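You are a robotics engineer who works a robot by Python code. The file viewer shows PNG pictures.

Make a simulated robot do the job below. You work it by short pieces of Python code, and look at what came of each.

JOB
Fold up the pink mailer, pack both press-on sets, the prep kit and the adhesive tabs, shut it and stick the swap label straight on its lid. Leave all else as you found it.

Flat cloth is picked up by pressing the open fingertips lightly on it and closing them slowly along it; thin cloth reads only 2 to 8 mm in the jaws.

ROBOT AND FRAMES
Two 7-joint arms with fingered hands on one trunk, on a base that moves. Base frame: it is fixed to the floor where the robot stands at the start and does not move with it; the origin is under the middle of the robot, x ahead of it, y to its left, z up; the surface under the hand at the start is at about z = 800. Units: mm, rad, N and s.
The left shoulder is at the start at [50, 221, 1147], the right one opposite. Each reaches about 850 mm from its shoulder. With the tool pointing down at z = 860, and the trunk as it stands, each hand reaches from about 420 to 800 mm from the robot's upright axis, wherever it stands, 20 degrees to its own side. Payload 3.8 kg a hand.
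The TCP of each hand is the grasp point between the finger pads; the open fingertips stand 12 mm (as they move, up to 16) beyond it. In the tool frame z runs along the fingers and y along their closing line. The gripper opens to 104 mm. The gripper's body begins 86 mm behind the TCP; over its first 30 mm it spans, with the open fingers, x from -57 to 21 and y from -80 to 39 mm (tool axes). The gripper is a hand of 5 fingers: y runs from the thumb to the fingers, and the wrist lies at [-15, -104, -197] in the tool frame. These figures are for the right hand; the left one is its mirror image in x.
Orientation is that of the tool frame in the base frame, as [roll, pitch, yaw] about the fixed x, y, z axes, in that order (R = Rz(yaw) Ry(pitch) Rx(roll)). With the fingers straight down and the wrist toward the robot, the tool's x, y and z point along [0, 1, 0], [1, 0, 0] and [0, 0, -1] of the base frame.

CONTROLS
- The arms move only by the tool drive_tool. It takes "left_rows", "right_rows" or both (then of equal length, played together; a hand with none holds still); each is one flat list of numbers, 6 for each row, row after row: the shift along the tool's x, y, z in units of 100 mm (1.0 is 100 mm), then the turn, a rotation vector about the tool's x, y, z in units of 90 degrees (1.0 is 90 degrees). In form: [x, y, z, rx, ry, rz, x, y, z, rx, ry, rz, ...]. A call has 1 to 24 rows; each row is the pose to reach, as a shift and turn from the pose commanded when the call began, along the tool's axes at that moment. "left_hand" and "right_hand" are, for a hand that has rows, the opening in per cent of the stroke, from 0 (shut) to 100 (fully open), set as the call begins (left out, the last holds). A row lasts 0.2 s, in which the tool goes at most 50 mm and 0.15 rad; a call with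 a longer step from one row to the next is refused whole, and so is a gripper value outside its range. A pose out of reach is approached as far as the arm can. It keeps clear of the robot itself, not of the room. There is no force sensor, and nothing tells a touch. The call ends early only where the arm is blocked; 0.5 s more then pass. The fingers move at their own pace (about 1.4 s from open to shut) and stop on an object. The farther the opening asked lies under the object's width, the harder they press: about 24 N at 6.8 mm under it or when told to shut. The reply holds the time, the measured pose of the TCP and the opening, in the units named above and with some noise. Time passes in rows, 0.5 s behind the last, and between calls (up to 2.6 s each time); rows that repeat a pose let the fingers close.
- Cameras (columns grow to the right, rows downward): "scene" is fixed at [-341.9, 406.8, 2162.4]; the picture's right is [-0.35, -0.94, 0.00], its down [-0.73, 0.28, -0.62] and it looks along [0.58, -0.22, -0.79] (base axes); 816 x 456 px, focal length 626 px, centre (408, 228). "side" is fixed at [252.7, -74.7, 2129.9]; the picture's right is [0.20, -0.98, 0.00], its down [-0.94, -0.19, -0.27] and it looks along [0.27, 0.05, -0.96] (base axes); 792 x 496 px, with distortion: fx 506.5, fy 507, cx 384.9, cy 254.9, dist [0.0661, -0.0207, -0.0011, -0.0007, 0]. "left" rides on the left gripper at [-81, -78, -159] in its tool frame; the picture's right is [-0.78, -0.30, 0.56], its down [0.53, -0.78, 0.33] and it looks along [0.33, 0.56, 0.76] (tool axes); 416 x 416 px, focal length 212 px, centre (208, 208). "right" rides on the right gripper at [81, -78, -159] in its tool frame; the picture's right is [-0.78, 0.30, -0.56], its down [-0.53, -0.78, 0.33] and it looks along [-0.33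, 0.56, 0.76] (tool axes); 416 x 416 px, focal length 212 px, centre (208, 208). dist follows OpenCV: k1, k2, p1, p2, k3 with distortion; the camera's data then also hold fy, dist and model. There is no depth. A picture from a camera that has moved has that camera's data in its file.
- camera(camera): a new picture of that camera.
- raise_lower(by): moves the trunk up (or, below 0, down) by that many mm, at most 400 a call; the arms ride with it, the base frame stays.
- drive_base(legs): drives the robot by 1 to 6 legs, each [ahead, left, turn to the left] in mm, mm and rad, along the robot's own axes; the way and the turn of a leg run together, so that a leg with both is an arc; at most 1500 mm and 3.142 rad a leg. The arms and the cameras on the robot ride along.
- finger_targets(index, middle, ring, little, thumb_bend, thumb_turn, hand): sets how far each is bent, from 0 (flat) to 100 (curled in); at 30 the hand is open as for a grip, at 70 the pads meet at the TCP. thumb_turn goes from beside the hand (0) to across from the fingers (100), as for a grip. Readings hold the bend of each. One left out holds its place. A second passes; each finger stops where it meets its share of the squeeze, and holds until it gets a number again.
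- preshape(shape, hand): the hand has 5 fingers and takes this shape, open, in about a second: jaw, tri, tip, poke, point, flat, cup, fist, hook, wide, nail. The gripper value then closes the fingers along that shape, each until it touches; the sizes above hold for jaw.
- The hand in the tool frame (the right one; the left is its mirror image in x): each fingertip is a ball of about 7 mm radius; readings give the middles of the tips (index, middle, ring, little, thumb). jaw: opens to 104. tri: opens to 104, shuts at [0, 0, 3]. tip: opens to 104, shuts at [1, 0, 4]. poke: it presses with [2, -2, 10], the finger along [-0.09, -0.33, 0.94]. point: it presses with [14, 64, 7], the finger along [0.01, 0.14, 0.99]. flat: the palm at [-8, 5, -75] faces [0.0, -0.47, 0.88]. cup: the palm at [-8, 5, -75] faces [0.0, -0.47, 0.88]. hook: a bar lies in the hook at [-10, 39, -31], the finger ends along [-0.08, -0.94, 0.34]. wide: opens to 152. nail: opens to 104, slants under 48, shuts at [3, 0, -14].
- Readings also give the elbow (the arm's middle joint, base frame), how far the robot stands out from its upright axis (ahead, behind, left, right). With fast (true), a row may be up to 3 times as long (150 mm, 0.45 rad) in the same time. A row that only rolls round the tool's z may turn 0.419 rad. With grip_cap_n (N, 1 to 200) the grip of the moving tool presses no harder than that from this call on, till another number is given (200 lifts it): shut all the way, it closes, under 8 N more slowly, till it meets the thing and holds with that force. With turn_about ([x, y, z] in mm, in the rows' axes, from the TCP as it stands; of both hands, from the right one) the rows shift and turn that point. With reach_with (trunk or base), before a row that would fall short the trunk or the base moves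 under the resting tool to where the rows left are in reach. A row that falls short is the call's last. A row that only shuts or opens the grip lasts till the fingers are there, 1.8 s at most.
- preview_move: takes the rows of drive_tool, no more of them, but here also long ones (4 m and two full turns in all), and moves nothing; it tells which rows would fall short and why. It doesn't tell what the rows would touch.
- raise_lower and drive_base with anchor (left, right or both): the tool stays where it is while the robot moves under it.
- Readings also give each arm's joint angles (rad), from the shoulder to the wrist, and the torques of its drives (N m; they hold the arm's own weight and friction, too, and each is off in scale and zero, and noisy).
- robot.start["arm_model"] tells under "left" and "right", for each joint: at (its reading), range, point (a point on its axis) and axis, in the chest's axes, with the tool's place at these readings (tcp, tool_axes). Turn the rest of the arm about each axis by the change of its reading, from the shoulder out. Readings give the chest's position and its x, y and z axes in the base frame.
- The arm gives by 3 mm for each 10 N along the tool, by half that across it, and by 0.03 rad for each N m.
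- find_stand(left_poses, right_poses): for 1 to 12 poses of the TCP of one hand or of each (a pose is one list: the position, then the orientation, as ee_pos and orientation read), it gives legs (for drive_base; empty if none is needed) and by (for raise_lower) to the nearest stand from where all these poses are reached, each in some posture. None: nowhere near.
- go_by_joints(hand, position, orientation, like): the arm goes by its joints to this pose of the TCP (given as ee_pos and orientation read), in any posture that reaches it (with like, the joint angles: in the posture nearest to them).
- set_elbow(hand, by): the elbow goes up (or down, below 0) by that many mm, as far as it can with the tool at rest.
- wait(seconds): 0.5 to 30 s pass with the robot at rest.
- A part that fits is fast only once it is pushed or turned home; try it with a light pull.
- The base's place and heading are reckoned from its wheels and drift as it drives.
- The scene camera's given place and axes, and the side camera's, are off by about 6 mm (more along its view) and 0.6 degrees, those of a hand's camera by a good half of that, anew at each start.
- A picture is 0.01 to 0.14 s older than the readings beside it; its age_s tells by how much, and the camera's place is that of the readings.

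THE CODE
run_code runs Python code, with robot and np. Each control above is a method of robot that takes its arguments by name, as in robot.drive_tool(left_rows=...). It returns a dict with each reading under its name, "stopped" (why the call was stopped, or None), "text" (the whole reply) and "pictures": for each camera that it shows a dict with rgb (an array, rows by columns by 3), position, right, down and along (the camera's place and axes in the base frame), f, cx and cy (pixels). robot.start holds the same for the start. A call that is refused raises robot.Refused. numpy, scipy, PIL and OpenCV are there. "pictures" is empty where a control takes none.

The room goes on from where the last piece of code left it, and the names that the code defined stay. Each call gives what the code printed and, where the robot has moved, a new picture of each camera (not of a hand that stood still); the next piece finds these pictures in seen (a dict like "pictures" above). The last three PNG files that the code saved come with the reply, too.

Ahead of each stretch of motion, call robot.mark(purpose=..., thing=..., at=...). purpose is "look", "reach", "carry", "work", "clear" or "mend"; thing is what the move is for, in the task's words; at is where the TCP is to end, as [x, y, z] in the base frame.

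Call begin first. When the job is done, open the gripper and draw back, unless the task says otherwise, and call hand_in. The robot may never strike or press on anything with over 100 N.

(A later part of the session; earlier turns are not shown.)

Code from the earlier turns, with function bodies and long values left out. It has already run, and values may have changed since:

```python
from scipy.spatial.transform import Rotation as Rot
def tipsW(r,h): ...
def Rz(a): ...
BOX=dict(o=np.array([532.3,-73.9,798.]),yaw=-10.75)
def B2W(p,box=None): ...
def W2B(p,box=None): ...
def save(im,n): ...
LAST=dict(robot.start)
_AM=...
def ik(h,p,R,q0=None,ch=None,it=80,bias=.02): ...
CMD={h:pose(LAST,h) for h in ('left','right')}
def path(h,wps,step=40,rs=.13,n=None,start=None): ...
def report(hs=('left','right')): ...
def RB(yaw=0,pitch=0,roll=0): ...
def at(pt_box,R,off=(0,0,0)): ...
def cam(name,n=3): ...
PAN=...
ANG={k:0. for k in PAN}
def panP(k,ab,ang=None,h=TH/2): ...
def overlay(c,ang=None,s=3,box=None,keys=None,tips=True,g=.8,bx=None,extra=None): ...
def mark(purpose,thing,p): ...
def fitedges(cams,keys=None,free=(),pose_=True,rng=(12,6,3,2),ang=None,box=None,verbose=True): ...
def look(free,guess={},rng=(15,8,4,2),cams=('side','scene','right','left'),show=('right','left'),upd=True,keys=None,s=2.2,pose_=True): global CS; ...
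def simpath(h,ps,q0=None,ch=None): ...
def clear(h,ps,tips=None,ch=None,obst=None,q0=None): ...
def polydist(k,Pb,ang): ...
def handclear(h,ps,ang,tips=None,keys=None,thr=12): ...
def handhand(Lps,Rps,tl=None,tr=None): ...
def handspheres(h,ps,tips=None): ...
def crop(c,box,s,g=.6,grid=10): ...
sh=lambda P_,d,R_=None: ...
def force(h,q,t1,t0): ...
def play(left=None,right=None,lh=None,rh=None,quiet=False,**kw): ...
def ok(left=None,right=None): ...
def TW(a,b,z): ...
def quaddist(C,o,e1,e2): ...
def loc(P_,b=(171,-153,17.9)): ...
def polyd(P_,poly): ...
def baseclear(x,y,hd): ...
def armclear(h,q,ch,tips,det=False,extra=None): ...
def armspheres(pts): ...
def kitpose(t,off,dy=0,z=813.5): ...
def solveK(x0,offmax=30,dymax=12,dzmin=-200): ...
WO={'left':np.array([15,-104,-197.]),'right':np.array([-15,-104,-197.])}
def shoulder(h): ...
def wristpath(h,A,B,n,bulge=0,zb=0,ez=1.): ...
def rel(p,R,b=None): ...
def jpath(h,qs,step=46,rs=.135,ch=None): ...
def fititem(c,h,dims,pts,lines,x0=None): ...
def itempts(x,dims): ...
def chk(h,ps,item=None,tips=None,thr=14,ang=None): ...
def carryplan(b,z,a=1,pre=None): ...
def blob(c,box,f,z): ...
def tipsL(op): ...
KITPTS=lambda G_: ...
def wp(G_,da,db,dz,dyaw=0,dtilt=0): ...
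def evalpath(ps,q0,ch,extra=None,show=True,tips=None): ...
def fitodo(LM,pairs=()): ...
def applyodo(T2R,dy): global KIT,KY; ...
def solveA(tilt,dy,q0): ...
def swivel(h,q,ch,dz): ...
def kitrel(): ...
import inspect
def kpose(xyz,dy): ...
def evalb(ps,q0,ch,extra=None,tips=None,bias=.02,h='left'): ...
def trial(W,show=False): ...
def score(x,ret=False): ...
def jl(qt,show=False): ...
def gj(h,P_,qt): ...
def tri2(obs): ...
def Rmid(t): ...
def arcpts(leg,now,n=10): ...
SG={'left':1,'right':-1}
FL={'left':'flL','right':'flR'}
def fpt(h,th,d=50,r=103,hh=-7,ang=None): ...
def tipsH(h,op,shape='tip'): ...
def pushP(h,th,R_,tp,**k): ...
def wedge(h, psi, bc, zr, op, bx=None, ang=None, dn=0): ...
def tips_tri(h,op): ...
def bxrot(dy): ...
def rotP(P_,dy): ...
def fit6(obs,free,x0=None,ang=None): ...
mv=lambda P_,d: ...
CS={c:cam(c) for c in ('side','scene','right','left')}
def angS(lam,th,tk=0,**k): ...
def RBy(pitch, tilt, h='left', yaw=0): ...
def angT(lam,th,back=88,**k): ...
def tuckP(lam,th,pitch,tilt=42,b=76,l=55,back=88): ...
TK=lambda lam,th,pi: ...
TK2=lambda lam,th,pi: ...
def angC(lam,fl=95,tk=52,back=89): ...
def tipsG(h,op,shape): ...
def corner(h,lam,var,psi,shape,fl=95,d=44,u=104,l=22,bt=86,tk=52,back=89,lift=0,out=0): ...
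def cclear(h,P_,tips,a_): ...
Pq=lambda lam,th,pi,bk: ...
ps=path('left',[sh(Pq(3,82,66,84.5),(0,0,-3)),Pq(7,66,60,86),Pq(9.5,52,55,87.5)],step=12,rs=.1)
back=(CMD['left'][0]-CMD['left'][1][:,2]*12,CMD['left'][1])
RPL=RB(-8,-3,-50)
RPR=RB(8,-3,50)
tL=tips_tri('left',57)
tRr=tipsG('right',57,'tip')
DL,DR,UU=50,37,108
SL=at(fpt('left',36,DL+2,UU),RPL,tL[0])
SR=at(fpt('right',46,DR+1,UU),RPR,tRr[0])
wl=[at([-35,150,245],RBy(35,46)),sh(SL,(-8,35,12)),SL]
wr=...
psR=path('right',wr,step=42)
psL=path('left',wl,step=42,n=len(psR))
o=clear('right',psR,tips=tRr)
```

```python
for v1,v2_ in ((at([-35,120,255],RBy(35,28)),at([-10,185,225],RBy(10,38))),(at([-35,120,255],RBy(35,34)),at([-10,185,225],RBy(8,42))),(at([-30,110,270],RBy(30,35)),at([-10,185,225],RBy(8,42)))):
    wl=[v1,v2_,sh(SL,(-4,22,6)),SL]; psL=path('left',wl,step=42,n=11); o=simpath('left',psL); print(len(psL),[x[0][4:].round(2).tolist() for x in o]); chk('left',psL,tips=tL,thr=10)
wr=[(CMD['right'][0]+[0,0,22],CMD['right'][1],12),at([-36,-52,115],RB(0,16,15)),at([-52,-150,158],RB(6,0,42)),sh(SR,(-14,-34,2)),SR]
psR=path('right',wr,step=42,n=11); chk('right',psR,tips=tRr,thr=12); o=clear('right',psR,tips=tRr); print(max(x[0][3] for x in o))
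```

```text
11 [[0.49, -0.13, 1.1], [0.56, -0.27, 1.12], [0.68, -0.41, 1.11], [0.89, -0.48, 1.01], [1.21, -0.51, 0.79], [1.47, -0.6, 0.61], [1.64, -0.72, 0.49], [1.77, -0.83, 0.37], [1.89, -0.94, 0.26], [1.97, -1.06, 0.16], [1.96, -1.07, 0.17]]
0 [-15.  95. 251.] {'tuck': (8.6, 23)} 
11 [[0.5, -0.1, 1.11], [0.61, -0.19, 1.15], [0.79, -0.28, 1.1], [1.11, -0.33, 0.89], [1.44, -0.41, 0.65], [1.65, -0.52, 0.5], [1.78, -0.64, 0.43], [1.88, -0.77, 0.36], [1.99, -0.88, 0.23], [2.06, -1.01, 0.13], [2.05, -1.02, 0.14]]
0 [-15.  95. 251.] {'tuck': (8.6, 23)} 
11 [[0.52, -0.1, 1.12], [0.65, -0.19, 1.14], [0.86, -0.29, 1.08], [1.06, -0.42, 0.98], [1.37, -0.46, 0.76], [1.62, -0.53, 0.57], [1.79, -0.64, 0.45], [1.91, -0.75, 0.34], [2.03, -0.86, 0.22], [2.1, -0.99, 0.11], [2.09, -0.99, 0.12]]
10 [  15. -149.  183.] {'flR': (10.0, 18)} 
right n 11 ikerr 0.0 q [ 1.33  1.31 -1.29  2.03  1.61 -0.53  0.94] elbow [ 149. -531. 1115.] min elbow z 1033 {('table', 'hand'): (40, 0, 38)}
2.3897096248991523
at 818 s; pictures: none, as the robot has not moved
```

```python
wl=[at([-38,120,255],RBy(35,28)),at([-10,185,225],RBy(10,38)),sh(SL,(-4,22,6)),SL]; psL=path('left',wl,step=42,n=11); ok(psL,psR)
mark('reach','pink mailer lid flaps',SR)
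r=play(left=psL[:1],right=psR[:1],quiet=True) if False else None
r=play(left=psL,right=psR,rh=55)
nb,na=look(['lid','back','tuck','flL','flR'],rng=(8,6,4,2),cams=('right','left','side','scene'),pose_=True,upd=False); print(LAST['left_elbow'],LAST['right_elbow'])
```

```text
every row is in reach
["left joints allow a turn about the tool's z of: [1.222, -2.094]", "right joints allow a turn about the tool's z of: [2.618, -0.175]"]
left box [ 14.4 168.1 177.1] err(box ax) [ 0.7 -1.1  1.4] rot [ 0.2 -0.1 -0. ] open 61.8 q [ 1.07  0.92 -0.78  1.46  1.94 -1.08  0.18] tq [13.42, 5.94, 5.93, 4.17, 0.52, 0.59, 0.23]
   tips box [[51.7, 151.9, 180.1], [51.4, 162.7, 167.2], [18.4, 226.7, 193.3], [19.8, 239.7, 189.3], [-24.8, 172.4, 176.1]] bend [46.0, 46.0, 95.0, 96.0, 46.0, 99.0]
right box [  12.2 -145.8  183.6] err(box ax) [-3.   3.2  1. ] rot [ 0.3  0.2 -0.1] open 56.7 q [ 1.31  1.31 -1.26  2.06  1.58 -0.54  0.98] tq [9.09, 3.36, 9.37, 1.1, 0.07, 0.92, -0.11]
   tips box [[46.1, -136.7, 179.9], [16.2, -188.4, 208.8], [16.2, -204.3, 199.9], [16.8, -216.9, 195.7], [-24.4, -149.1, 182.6]] bend [48.0, 93.0, 95.0, 96.0, 48.0, 100.0]
fit [525.7 -24.8 798. ] -9.3 {'lid': np.float64(8.7), 'back': np.float64(86.7), 'tuck': np.float64(42.4), 'flL': np.float64(46.9), 'flR': np.float64(61.4)} n [149, 150, 120, 160] med 0.44
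[212.6, 402.4, 1046.9] [150.0, -533.2, 1115.1]
at 821 s; pictures: scene, right, left, side, a.png
```

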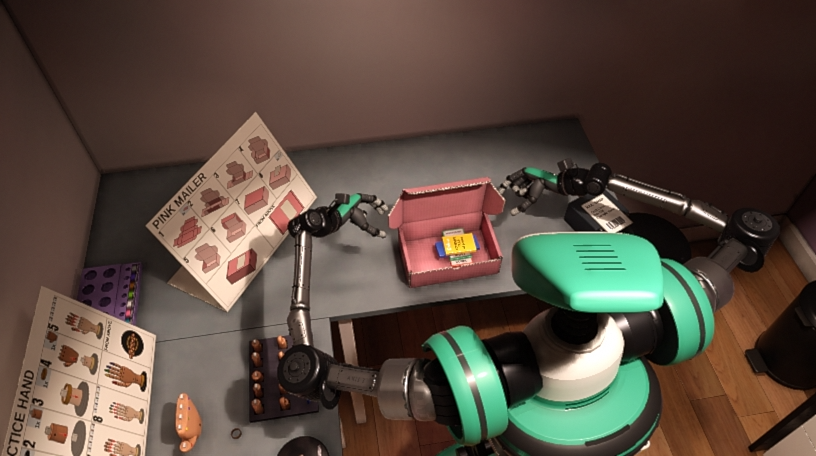

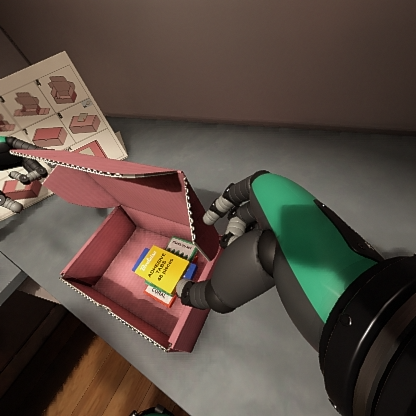

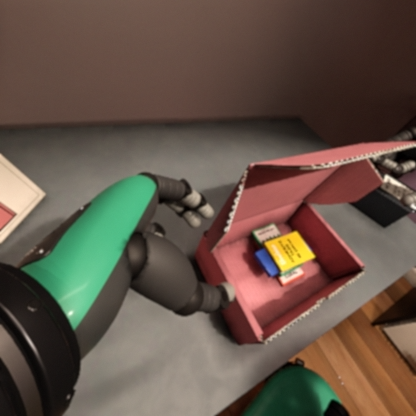

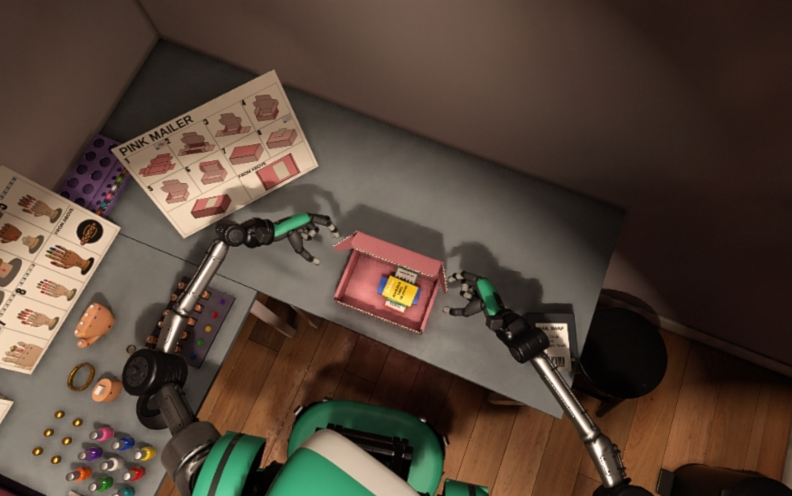

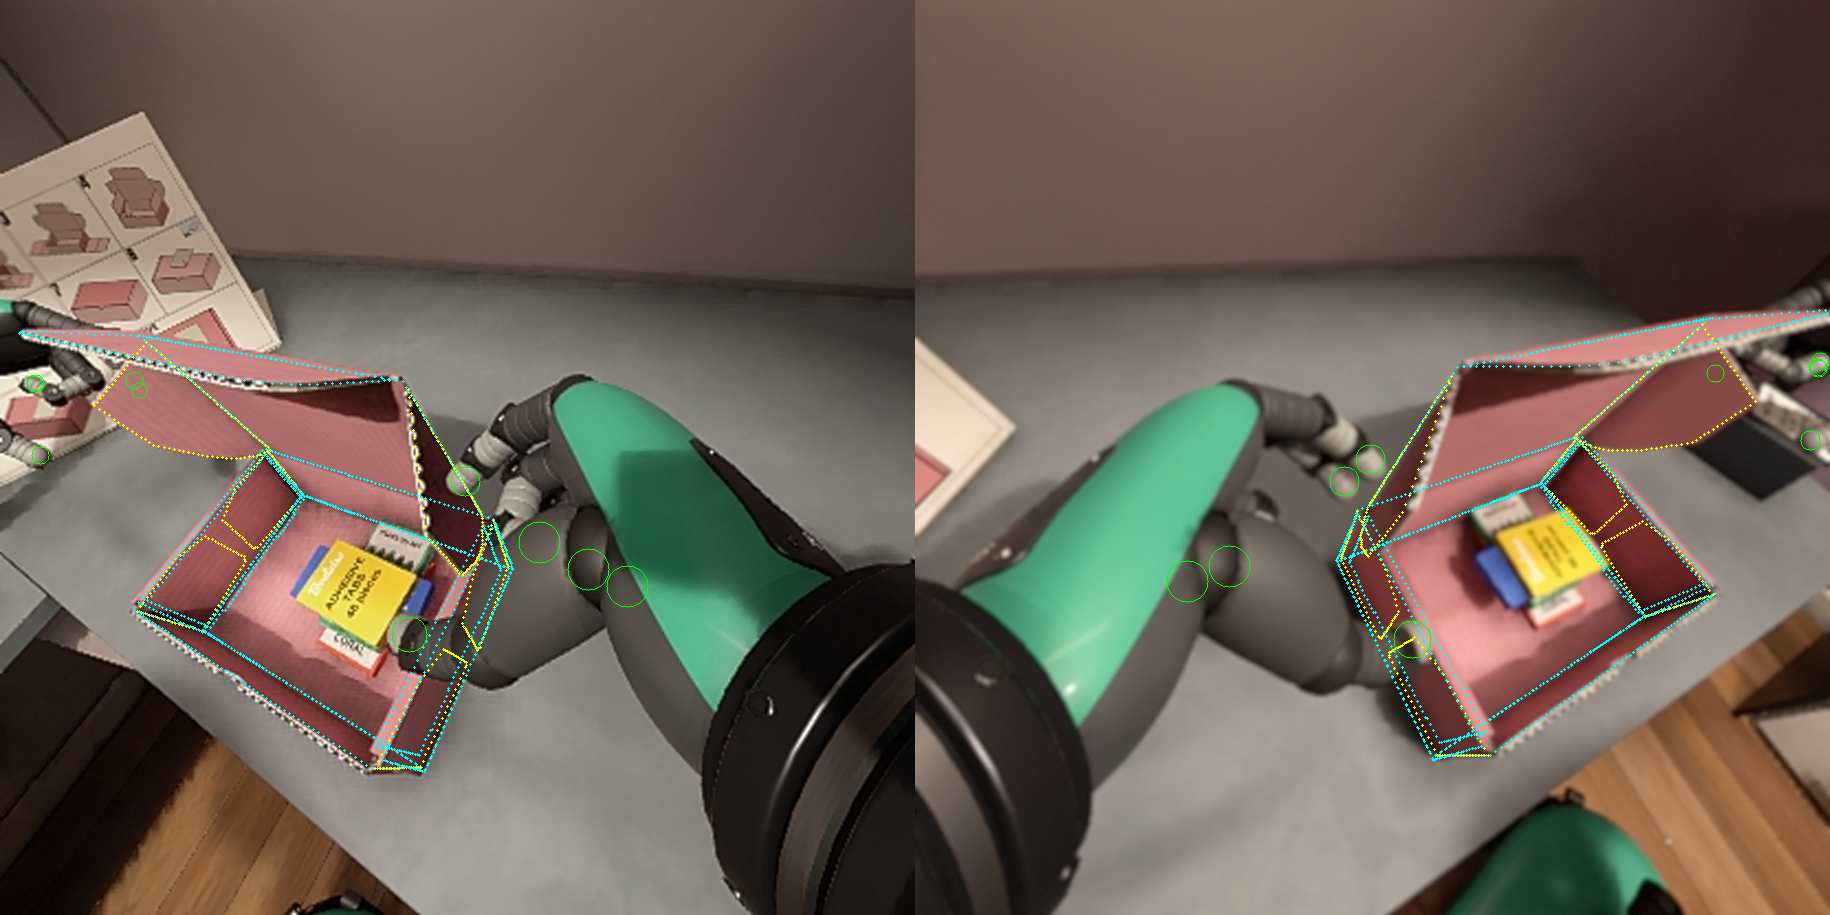

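```python
BOX['o']=np.array([525.5,-25.3,798]); BOX['yaw']=-9.4; ANG.update(back=86,lid=9.3,tuck=43,flL=47,flR=61.5)
tL=np.array(LAST['left_fingertips']); tRr=np.array(LAST['right_fingertips'])
eL=np.array([0,0,1.]); eR=np.array([-1.5,1.5,.5])
def flapP(h,th,d,u,od,ang=None,R_=None):
    R_=R_ if R_ is not None else (RPL if h=='left' else RPR); tp=(tL if h=='left' else tRr)[0]
    return at(fpt(h,th,d,u,ang=ang)-[0,SG[h]*od,0]-(eL if h=='left' else eR),R_,tp)
ts=(0,.2,.4,.6,.8,1)
psL=[flapP('left',47+48*t,DL,UU,5*t) for t in ts]; psR=[flapP('right',61.5+35.5*t,DR,UU,5*t) for t in ts]
print(handhand(psL[-1:],psR[-1:])); ok(psL,psR)
mark('work','pink mailer lid flaps',psR[-1])
r=play(left=psL,right=psR)
nb,na=look(['lid','back','tuck','flL','flR'],guess={'flL':93,'flR':95},rng=(10,8,6,4,2),cams=('right','left','side','scene'),pose_=True,upd=False)
```

```text
198
every row is in reach
["left joints allow a turn about the tool's z of: [1.745, -2.443]", "right joints allow a turn about the tool's z of: [2.443, -0.175]"]
left box [-19.1 121.6 171.6] err(box ax) [-1.  -0.8 -0.6] rot [ 0.2 -0.   0.3] open 61.3 q [ 1.    1.01 -0.81  1.7   1.9  -0.95  0.32] tq [12.74, 5.32, 6.49, 4.8, 0.67, 0.46, 0.26]
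   tips box [[15.4, 106.4, 174.2], [17.8, 116.1, 161.6], [-14.9, 180.2, 187.8], [-13.4, 193.2, 183.8], [-58.3, 126.1, 170.6]] bend [47.0, 46.0, 95.0, 96.0, 46.0, 99.0]
right box [  -1.6 -115.7  181. ] err(box ax) [-1.   0.4  0.6] rot [ 0.   0.3 -0.3] open 59.4 q [ 1.36  1.25 -1.32  2.11  1.38 -0.54  1.2 ] tq [9.74, 1.22, 9.78, 2.05, 0.2, 1.18, -0.15]
   tips box [[33.2, -106.4, 177.0], [1.8, -158.3, 206.3], [1.6, -174.2, 197.5], [2.0, -186.9, 193.4], [-38.3, -118.6, 180.0]] bend [47.0, 93.0, 95.0, 96.0, 48.0, 100.0]
fit [521.3 -17.7 798. ] -8.52 {'lid': np.float64(9.0), 'back': np.float64(86.5), 'tuck': np.float64(39.4), 'flL': np.float64(103.4), 'flR': np.float64(101.5)} n [128, 109, 134, 178] med 0.48
at 823 s; pictures: scene, right, left, side, a.png
```

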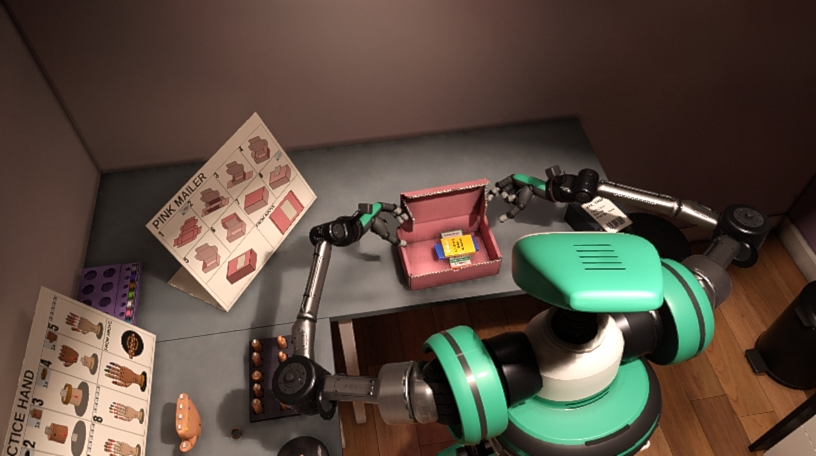

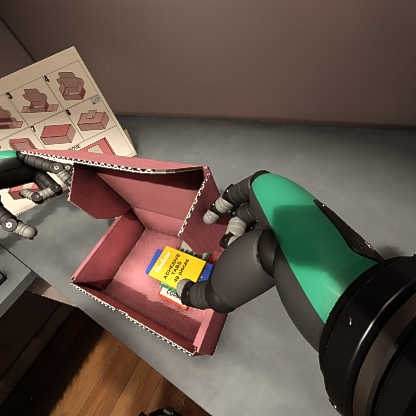

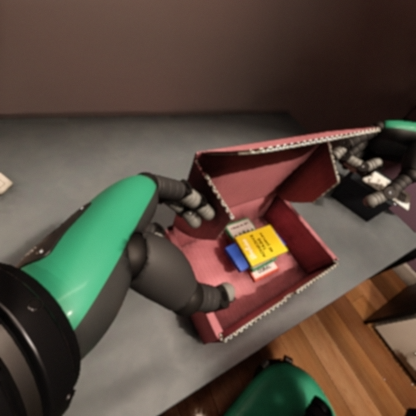

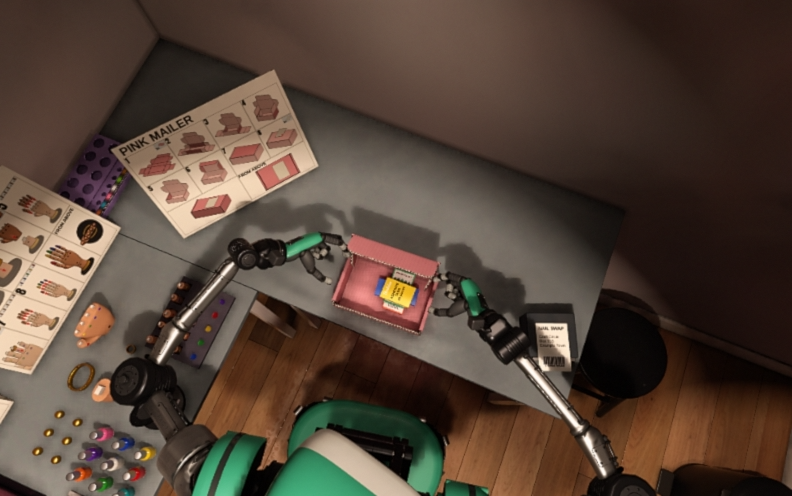

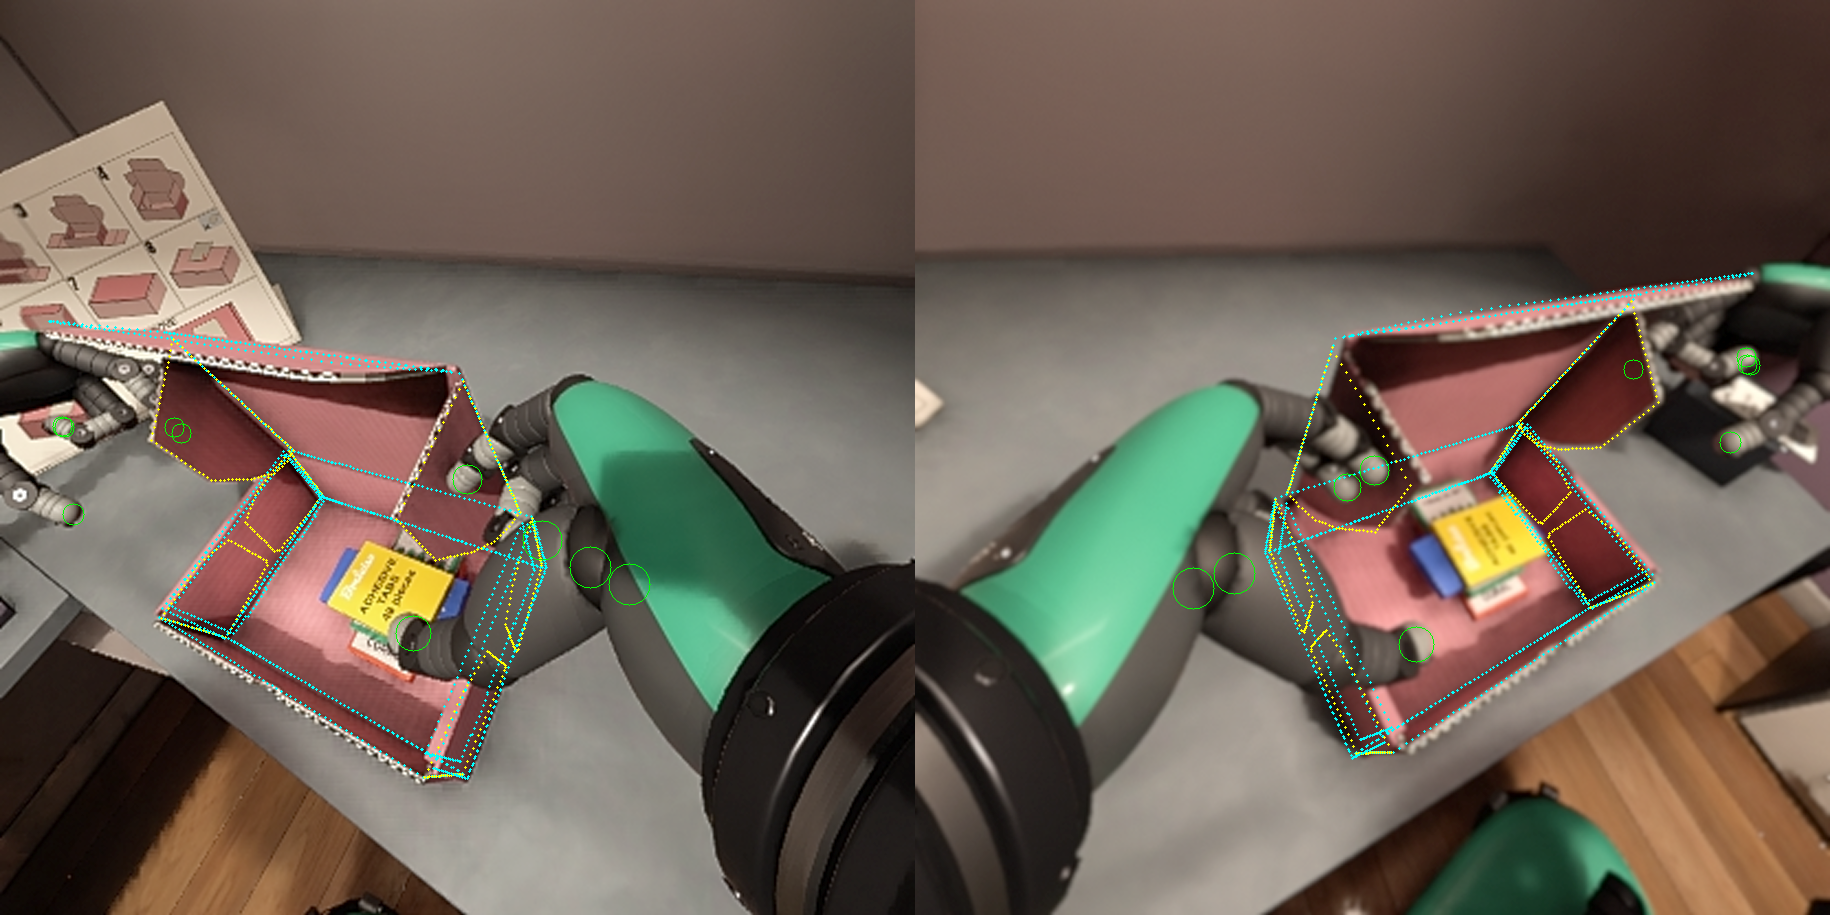

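```python
src=inspect.getsource(fitedges).replace('def fitedges(','def fitedges6(').replace("a.update(zip(free,x[3:]));","a.update(zip(free,x[3:]));").replace("return B2W(X,b)","return B2W(Rot.from_euler('xy',[a['_rx'],a['_ry']],degrees=True).apply(X)+[0,0,a['_z']],b)")
exec(src)
def look6(free,guess={},bx=None,cams=('right','left','side','scene'),rng=(6,4,3,2),show=True):
    global CS
    CS={c:cam(c) for c in cams}; CC=[]
    for c in cams:
        d=dict(CS[c]); 
        if c in('side','scene'): d['position']=d['position']-[4,1,0]
        CC.append(d)
    return fitedges6(CC,free=list(free)+['_rx','_ry','_z'],ang={**ANG,'_rx':0,'_ry':0,'_z':0,**guess},box=bx,rng=rng)
nb6,na6=look6(['lid','back','tuck','flL','flR'],guess={'flL':102,'flR':101,'tuck':45},bx=nb)
save(np.hstack([crop(CS['scene'],(380,170,520,300),7,g=.8),crop(CS['side'],(315,220,455,350),7,g=.8)]),'a.png')
```

```text
fit [520.5 -18.4 798. ] -8.19 {'lid': np.float64(11.1), 'back': np.float64(85.9), 'tuck': np.float64(42.6), 'flL': np.float64(104.9), 'flR': np.float64(101.0), '_rx': np.float64(-0.2), '_ry': np.float64(0.8), '_z': np.float64(2.2)} n [157, 130, 130, 164] med 0.55
at 823 s; pictures: a.png
```

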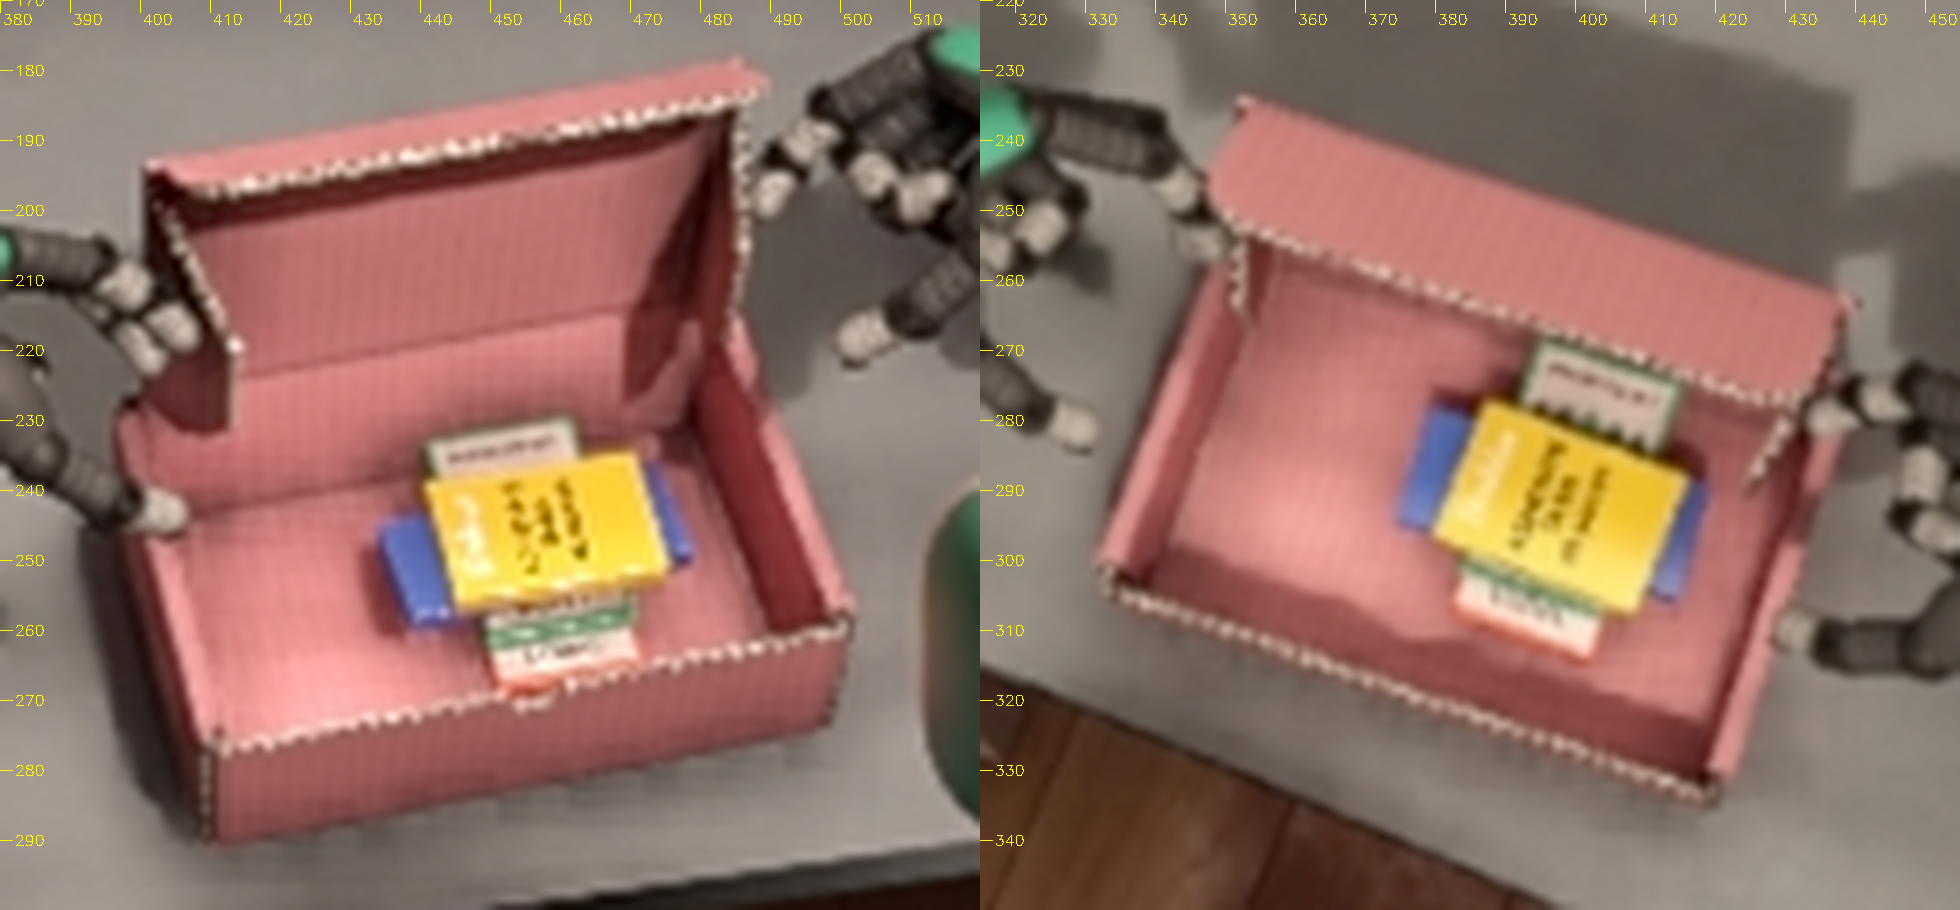

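```python
BOX.update(o=np.array([520.7,-18.2,798.]),yaw=-8.3); ANG.update(flL=104,flR=101,lid=10.5,back=86,tuck=43)
CS={c:cam(c) for c in ('side','scene','right','left')}
save(np.hstack([overlay(CS[c],ANG,s=2.2,bx=BOX) for c in ('right','left')]),'a.png')
print(PAN)
report()
```

```text
{'base': (None, None, None, [(-74.2, -118.5), (74.2, -118.5), (74.2, 118.5), (-74.2, 118.5)]), 'front': ('base', (-74.2, 0), (0, 1), [(-74.2, -115.5), (-147.5, -115.5), (-147.5, 115.5), (-74.2, 115.5)]), 'back': ('base', (74.2, 0), (0, -1), [(74.2, -115.5), (146.8, -115.5), (146.8, 115.5), (74.2, 115.5)]), 'lid': ('back', (146.8, 0), (0, -1), [(146.8, -107.5), (290.7, -107.5), (290.7, 107.5), (146.8, 107.5)]), 'tuck': ('lid', (290.7, 0), (0, -1), [(290.7, -103), (342, -103), (354, -98), (359.5, -86), (359.5, 86), (354, 98), (342, 103), (290.7, 103)]), 'feL': ('front', (0, 115.5), (1, 0), [(-77, 115.5), (-77, 182), (-81, 185), (-130.5, 185), (-143, 160), (-145.5, 115.5)]), 'beL': ('back', (0, 115.5), (1, 0), [(77, 115.5), (77, 182), (81, 185), (130, 185), (142.5, 160), (145, 115.5)]), 'outL': ('base', (0, 118.5), (1, 0), [(-75.5, 118.5), (-75.5, 192), (75.5, 192), (75.5, 118.5)]), 'spL': ('outL', (0, 192), (1, 0), [(-71.5, 192), (-71.5, 199), (71.5, 199), (71.5, 192)]), 'inL': ('spL', (0, 199), (1, 0), [(-71.5, 199), (-69, 269.5), (-53, 269.5), (-52, 272), (-26, 272), (-25, 269.5), (25, 269.5), (26, 272), (52, 272), (53, 269.5), (69, 269.5), (71.5, 199)]), 'flL': ('lid', (0, 107.5), (1, 0), [(149.5, 107.5), (151, 120), (159, 136), (176, 151), (211, 171.5), (263, 171.5), (285, 107.5)]), 'feR': ('front', (0, -115.5), (-1, 0), [(-77, -115.5), (-77, -182), (-81, -185), (-130.5, -185), (-143, -160), (-145.5, -115.5)]), 'beR': ('back', (0, -115.5), (-1, 0), [(77, -115.5), (77, -182), (81, -185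), (130, -185), (142.5, -160), (145, -115.5)]), 'outR': ('base', (0, -118.5), (-1, 0), [(-75.5, -118.5), (-75.5, -192), (75.5, -192), (75.5, -118.5)]), 'spR': ('outR', (0, -192), (-1, 0), [(-71.5, -192), (-71.5, -199), (71.5, -199), (71.5, -192)]), 'inR': ('spR', (0, -199), (-1, 0), [(-71.5, -199), (-69, -269.5), (-53, -269.5), (-52, -272), (-26, -272), (-25, -269.5), (25, -269.5), (26, -272), (52, -272), (53, -269.5), (69, -269.5), (71.5, -199)]), 'flR': ('lid', (0, -107.5), (-1, 0), [(149.5, -107.5), (151, -120), (159, -136), (176, -151), (211, -171.5), (263, -171.5), (285, -107.5)])}
left box [-11.  115.6 171.6] err(box ax) [-1.  -0.8 -0.6] rot [ 0.2 -0.   0.3] open 61.3 q [ 1.    1.01 -0.81  1.7   1.9  -0.95  0.32] tq [12.74, 5.32, 6.49, 4.8, 0.67, 0.46, 0.26]
   tips box [[23.2, 99.8, 174.2], [25.8, 109.4, 161.6], [-5.6, 174.1, 187.8], [-3.9, 187.1, 183.8], [-50.1, 120.9, 170.6]] bend [47.0, 46.0, 95.0, 96.0, 46.0, 99.0]
right box [   1.9 -122.   181. ] err(box ax) [-1.   0.4  0.6] rot [ 0.   0.3 -0.3] open 59.4 q [ 1.36  1.25 -1.32  2.11  1.38 -0.54  1.2 ] tq [9.74, 1.22, 9.78, 2.05, 0.2, 1.18, -0.15]
   tips box [[36.9, -113.4, 177.0], [4.5, -164.6, 206.3], [4.0, -180.6, 197.5], [4.2, -193.2, 193.4], [-34.8, -124.2, 180.0]] bend [47.0, 93.0, 95.0, 96.0, 48.0, 100.0]
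at 823 s; pictures: a.png
```

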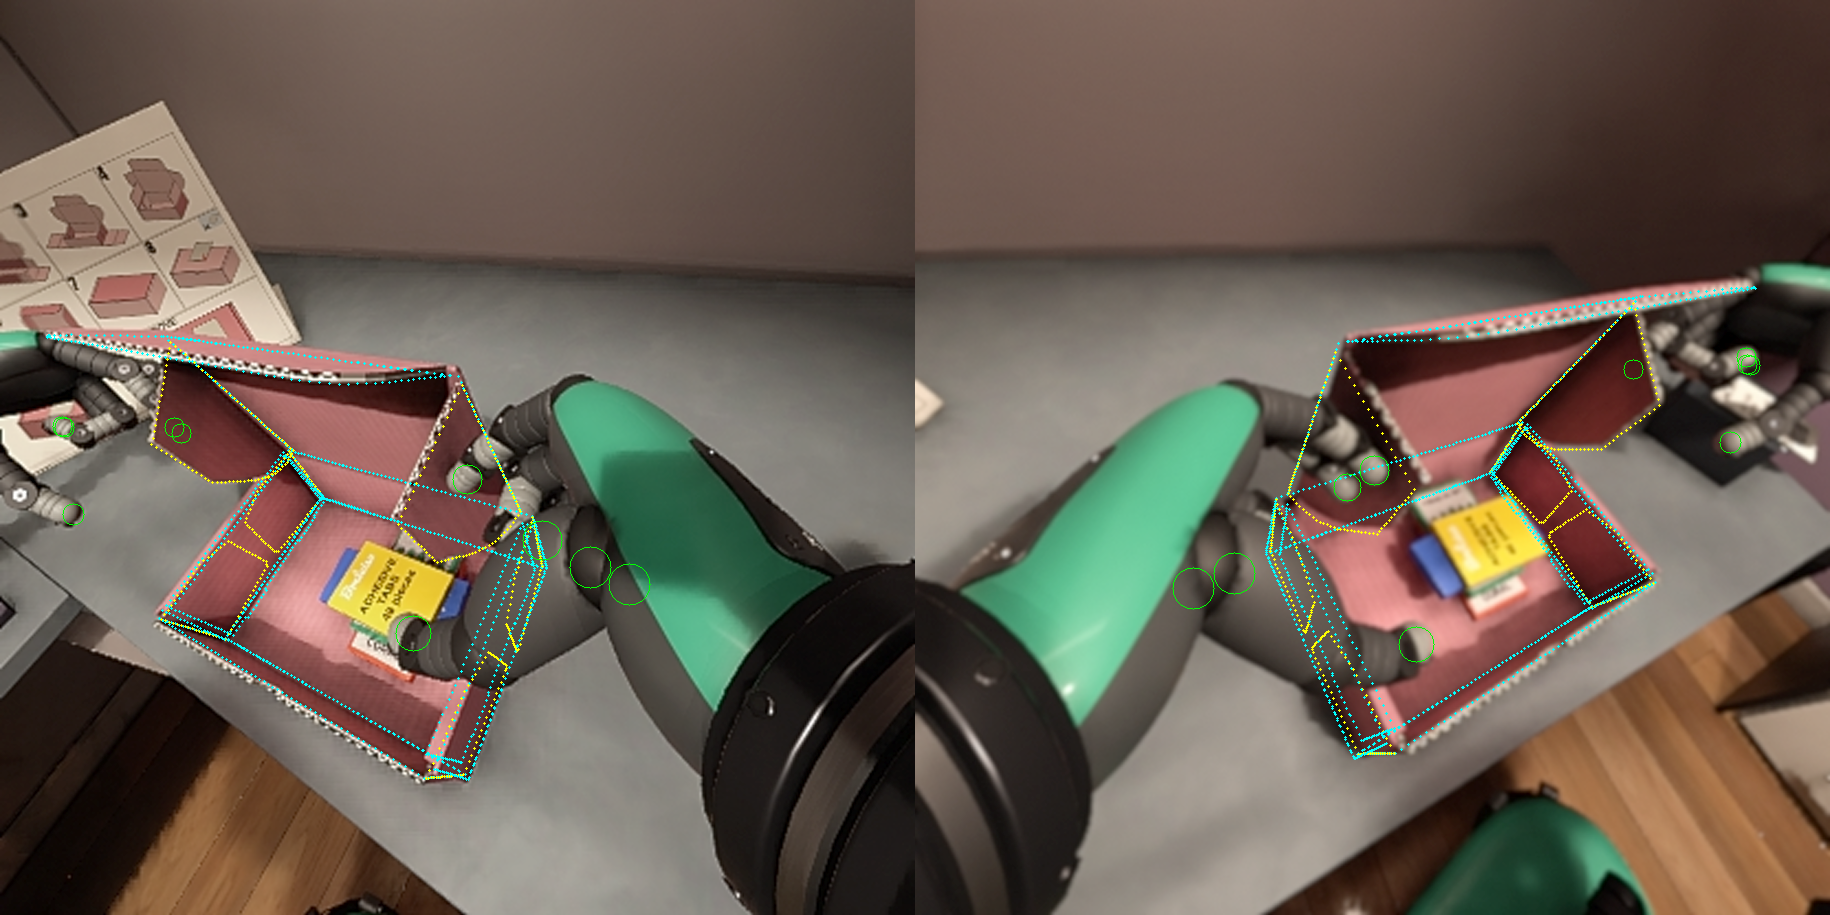

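```python
HG=np.array([79.,0,73.])
def rotH(P_,dl,bias=0,H=None):
    H=HG if H is None else H
    v=np.array(P_,float)-H; c,s=np.cos(np.radians(dl)),np.sin(np.radians(dl)); w=np.array([c*v[0]-s*v[2],0,s*v[0]+c*v[2]]); r=np.linalg.norm(w); w*=(r-bias)/r; w[1]=v[1]; return H+w
C0={h:CMD[h] for h in ('left','right')}; T0={h:W2B(tipsW(LAST,h)[0]) for h in C0}
def arcP(h,dl,turn=0.0,bias=None):
    b_=min(dl/10,1)*2 if bias is None else bias
    T=rotH(T0[h],dl,b_); Rr=Rot.from_rotvec(Rz(BOX['yaw'])@np.array([0,-1,0])*np.radians(dl*turn)).as_matrix()
    tp=np.array(LAST[h+'_fingertips'][0]); p0,R0=C0[h]; tipw=p0+R0@tp+Rz(BOX['yaw'])@(T-T0[h]); R_=Rr@R0
    return (tipw-R_@tp,R_)
for turn in (0,0.3):
  for h in C0:
    print(h,turn)
    ps=[arcP(h,d,turn) for d in range(0,49,6)]
    for d,p in zip(range(0,49,6),ps):
        A={**ANG,'lid':ANG['lid']+d}
        print(d,W2B(p[0]).round(0),handclear(h,p,A,thr=16))
    _=clear(h,ps)
```

```text
left 0
0 [-10. 116. 172.] {'flL': (-5.4, 18)}
6 [-20. 116. 165.] {'flL': (-5.5, 18)}
12 [-28. 116. 157.] {'flL': (-5.6, 18)}
18 [-37. 116. 149.] {'flL': (-5.6, 18)}
24 [-45. 116. 140.] {'flL': (-5.6, 18)}
30 [-51. 116. 130.] {'flL': (-5.6, 18)}
36 [-57. 116. 119.] {'flL': (-5.6, 18)}
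42 [-61. 116. 108.] {'spL': (14.9, 23), 'inL': (14.9, 23), 'flL': (-5.6, 18)}
48 [-65. 116.  97.] {'feL': (8.0, 23), 'outL': (5.8, 23), 'spL': (3.5, 23), 'inL': (3.5, 23), 'flL': (-5.6, 18)}
left n 9 ikerr 0.0 q [ 0.75  1.15 -0.81  1.85  1.97 -0.76  0.16] elbow [ 142.  441. 1043.] min elbow z 1043 {}
right 0
0 [   3. -122.  180.] {'flR': (2.6, 18)}
6 [  -7. -122.  174.] {'flR': (2.5, 18)}
12 [ -17. -122.  168.] {'flR': (2.5, 18)}
18 [ -26. -122.  161.] {'flR': (2.5, 18)}
24 [ -34. -122.  153.] {'flR': (2.5, 18)}
30 [ -42. -122.  144.] {'flR': (2.6, 18)}
36 [ -48. -122.  135.] {'lid': (15.7, 19), 'flR': (2.6, 18)}
42 [ -54. -122.  125.] {'lid': (15.2, 19), 'flR': (2.6, 18)}
48 [ -59. -122.  114.] {'lid': (14.8, 19), 'flR': (2.6, 18)}
right n 9 ikerr 0.0 q [ 1.18  1.34 -1.4   2.27  0.95 -0.4   1.49] elbow [ 137. -537. 1101.] min elbow z 1101 {}
left 0.3
0 [-10. 116. 172.] {'flL': (-5.4, 18)}
6 [-19. 116. 164.] {'flL': (-5.5, 18)}
12 [-28. 116. 155.] {'flL': (-5.6, 18)}
18 [-37. 116. 145.] {'flL': (-5.6, 18)}
24 [-44. 116. 135.] {'flL': (-5.6, 18)}
30 [-51. 116. 124.] {'flL': (-5.6, 18)}
36 [-56. 116. 113.] {'flL': (-5.6, 18)}
42 [-60. 116. 101.] {'spL': (15.7, 23), 'inL': (15.7, 23), 'flL': (-5.6, 18)}
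48 [-63. 116.  88.] {'front': (11.8, 38), 'feL': (9.9, 23), 'outL': (6.7, 23), 'spL': (4.5, 23), 'inL': (4.5, 23), 'flL': (-5.6, 18)}
left n 9 ikerr 0.0 q [ 0.55  1.17 -0.7   1.9   2.09 -0.56 -0.18] elbow [ 120.  445. 1035.] min elbow z 1035 {}
right 0.3
0 [   3. -122.  180.] {'flR': (2.6, 18)}
6 [  -7. -122.  173.] {'flR': (2.5, 18)}
12 [ -17. -122.  166.] {'flR': (2.5, 18)}
18 [ -26. -122.  158.] {'flR': (2.5, 18)}
24 [ -35. -122.  149.] {'flR': (2.5, 18)}
30 [ -42. -122.  139.] {'flR': (2.6, 18)}
36 [ -49. -122.  128.] {'flR': (2.6, 18)}
42 [ -54. -122.  117.] {'flR': (2.6, 18)}
48 [ -58. -122.  105.] {'flR': (2.6, 18)}
right n 9 ikerr 0.0 q [ 0.9   1.35 -1.23  2.31  0.2  -0.32  1.92] elbow [ 122. -538. 1085.] min elbow z 1085 {}
at 823 s; pictures: none, as the robot has not moved
```

```python
ds=[3,6.5,10,13.5,17,20]
L=[arcP('left',d) for d in ds]; R=[arcP('right',d) for d in ds]
mark('work','pink mailer lid',arcP('right',43))
ok(L,R); t0={h:LAST[h+'_joint torques'] for h in C0}
r=play(L,R,quiet=True); report()
for h in C0: print(h,force(h,LAST[h+'_joint angles'],LAST[h+'_joint torques'],t0[h]))
nb,na=look(['lid','tuck','flL','flR'],guess={'lid':ANG['lid']+18},upd=False)
```

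```text
every row is in reach
["left joints allow a turn about the tool's z of: [1.92, -2.793]", "right joints allow a turn about the tool's z of: [2.793, -0.175]"]
left box [-40.5 114.  147.4] err(box ax) [-0.8 -2.5  1.7] rot [ 0.2 -0.1  0.1] open 61.3 q [ 0.88  1.1  -0.8   1.81  1.92 -0.87  0.29] tq [11.17, 5.78, 5.49, 3.01, 0.3, 0.56, 0.36]
   tips box [[-4.4, 97.7, 150.1], [-3.7, 107.7, 137.4], [-35.0, 172.5, 163.6], [-33.3, 185.5, 159.6], [-79.6, 119.3, 146.4]] bend [46.0, 46.0, 95.0, 96.0, 46.0, 99.0]
right box [ -32.4 -122.2  159. ] err(box ax) [-3.6  0.2  0.7] rot [ 0.   0.3 -0.3] open 57.9 q [ 1.29  1.32 -1.34  2.22  1.22 -0.48  1.32] tq [9.07, 2.67, 9.26, 1.88, -0.13, 0.9, -0.07]
   tips box [[1.9, -113.9, 154.6], [-29.8, -164.8, 184.3], [-30.3, -180.7, 175.5], [-30.1, -193.4, 171.4], [-69.1, -124.4, 158.0]] bend [48.0, 93.0, 95.0, 96.0, 48.0, 100.0]
left (array([ 2.3,  0.7, -3.2]), array([-0.6, -0. , -0.2, -0.5,  0.3, -0. ,  0.2]))
right (array([-0.9, -2.6, -0.2]), array([-0.3,  0.4, -0.2,  0.2, -0.3,  0.1,  0.1]))
fit [520.2 -19.5 798. ] -8.21 {'lid': np.float64(28.3), 'tuck': np.float64(38.6), 'flL': np.float64(104.1), 'flR': np.float64(112.8)} n [115, 117, 79, 56] med 0.42
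at 825 s; pictures: scene, right, left, side, a.png
```

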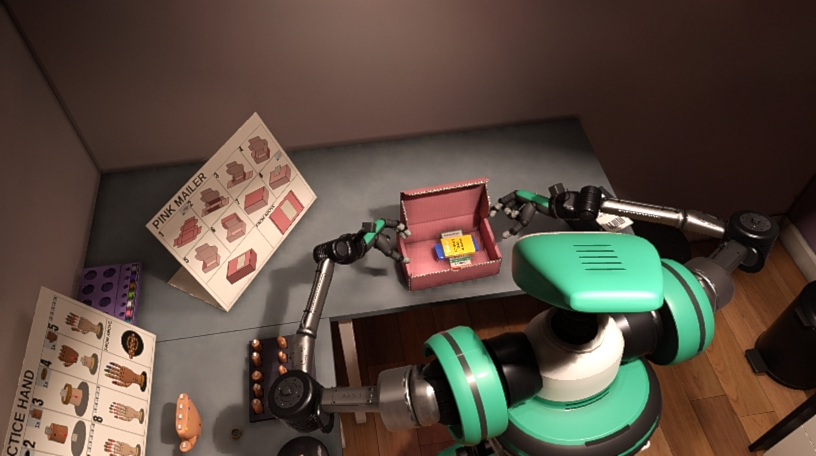

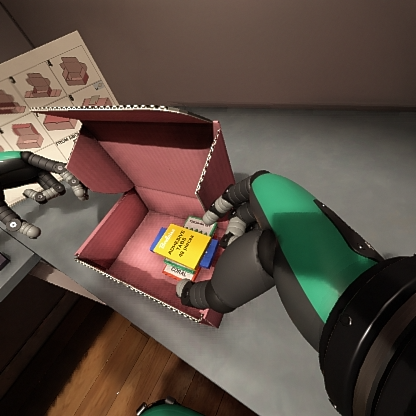

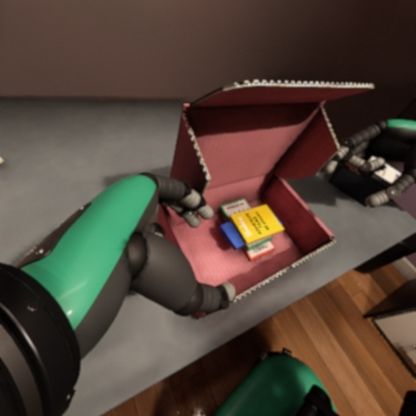

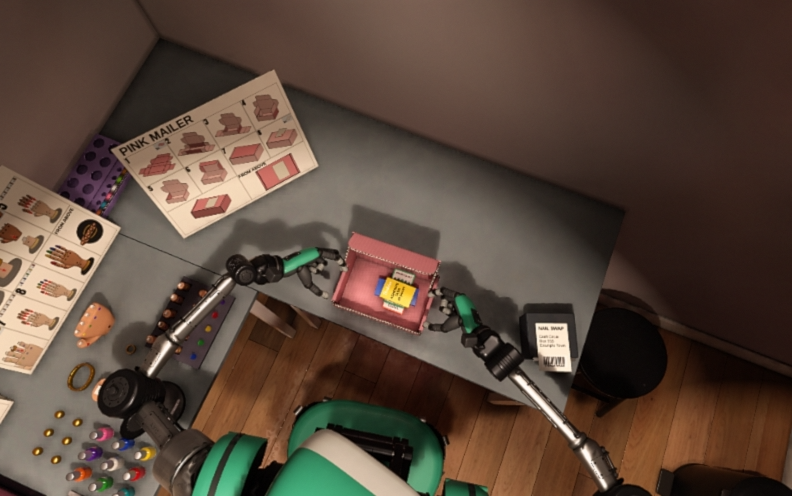

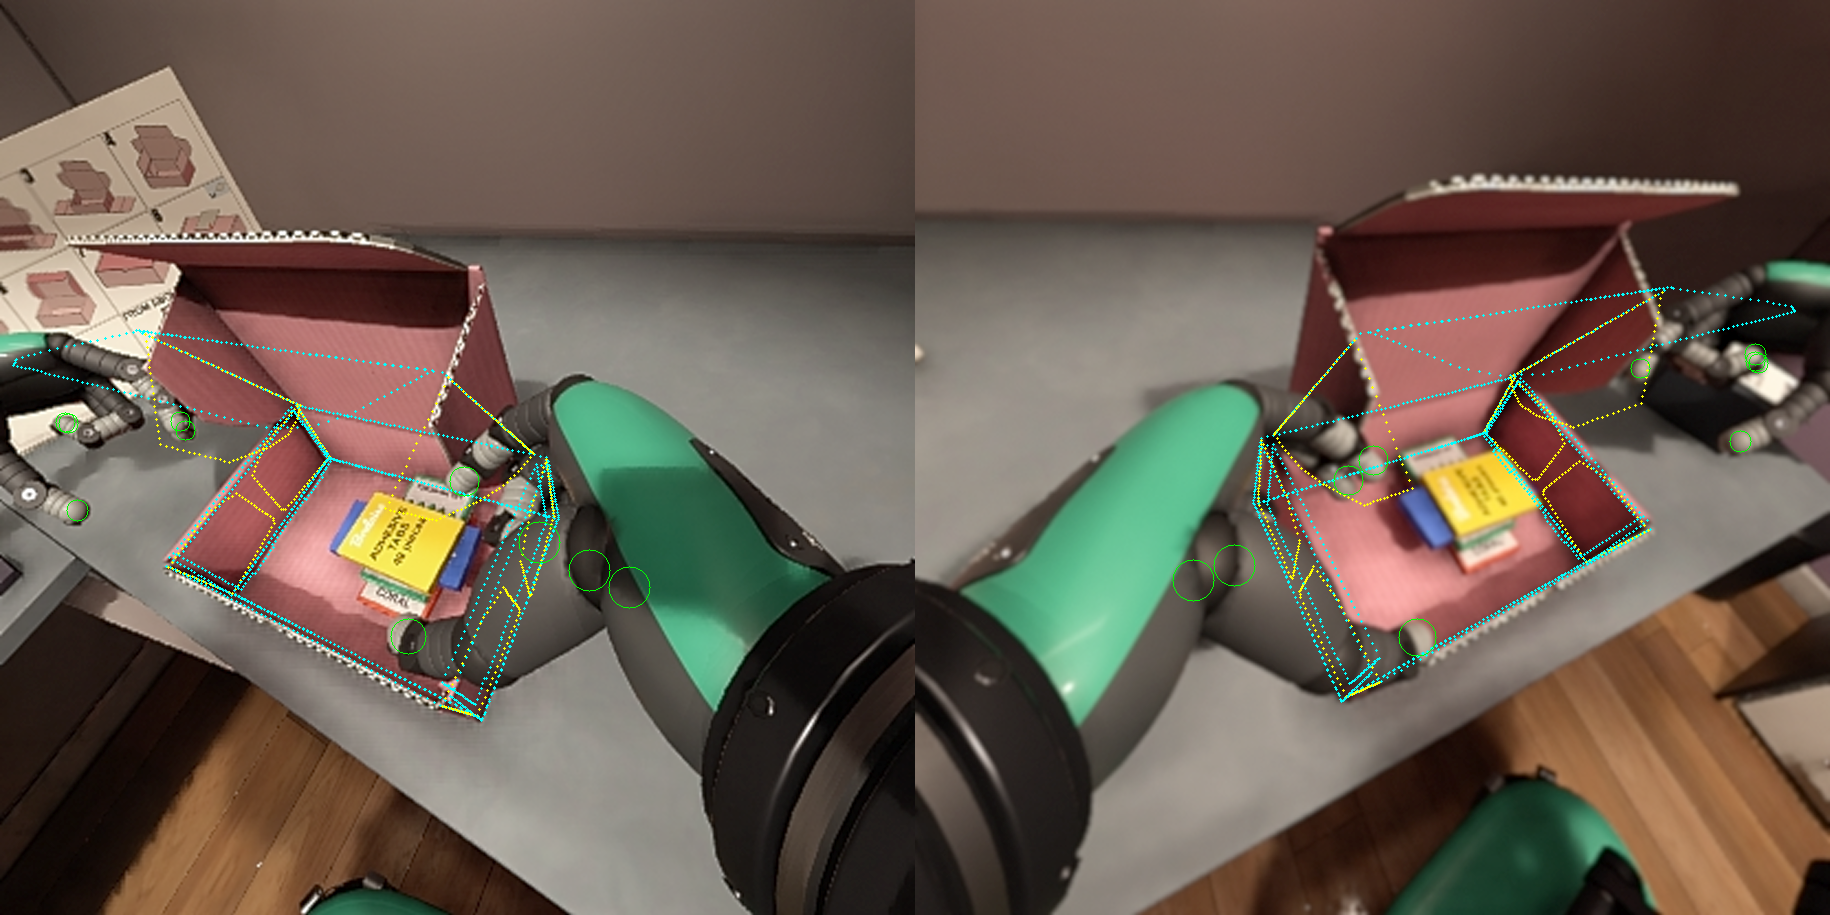

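```python
best=[]
for g in ({'lid':8,'flL':90,'flR':90},{'lid':8,'flL':75,'flR':75},{'lid':12,'flL':100,'flR':100}):
    nb,na=fitedges(list(CS.values()),free=['lid','tuck','flL','flR'],ang={**ANG,**g},rng=(15,8,4,2))
    best.append((nb,na))
nb,na=best[0]
save(np.hstack([overlay(CS[c],na,s=2.2,bx=nb) for c in ('right','left')]),'a.png')
save(np.hstack([crop(CS['right'],(0,90,270,330),3.6,g=.7,grid=20),crop(CS['left'],(140,70,410,310),3.6,g=.7,grid=20)]),'b.png')
```

```text
fit [519.7 -20.1 798. ] -7.65 {'lid': np.float64(8.2), 'tuck': np.float64(46.4), 'flL': np.float64(92.7), 'flR': np.float64(93.6)} n [135, 114, 159, 126] med 0.49
fit [519.7 -20.1 798. ] -7.65 {'lid': np.float64(8.2), 'tuck': np.float64(46.5), 'flL': np.float64(92.6), 'flR': np.float64(93.6)} n [134, 115, 161, 127] med 0.5
fit [519.7 -20.1 798. ] -7.65 {'lid': np.float64(8.2), 'tuck': np.float64(46.4), 'flL': np.float64(92.7), 'flR': np.float64(93.6)} n [134, 115, 159, 125] med 0.49
at 825 s; pictures: a.png, b.png
```

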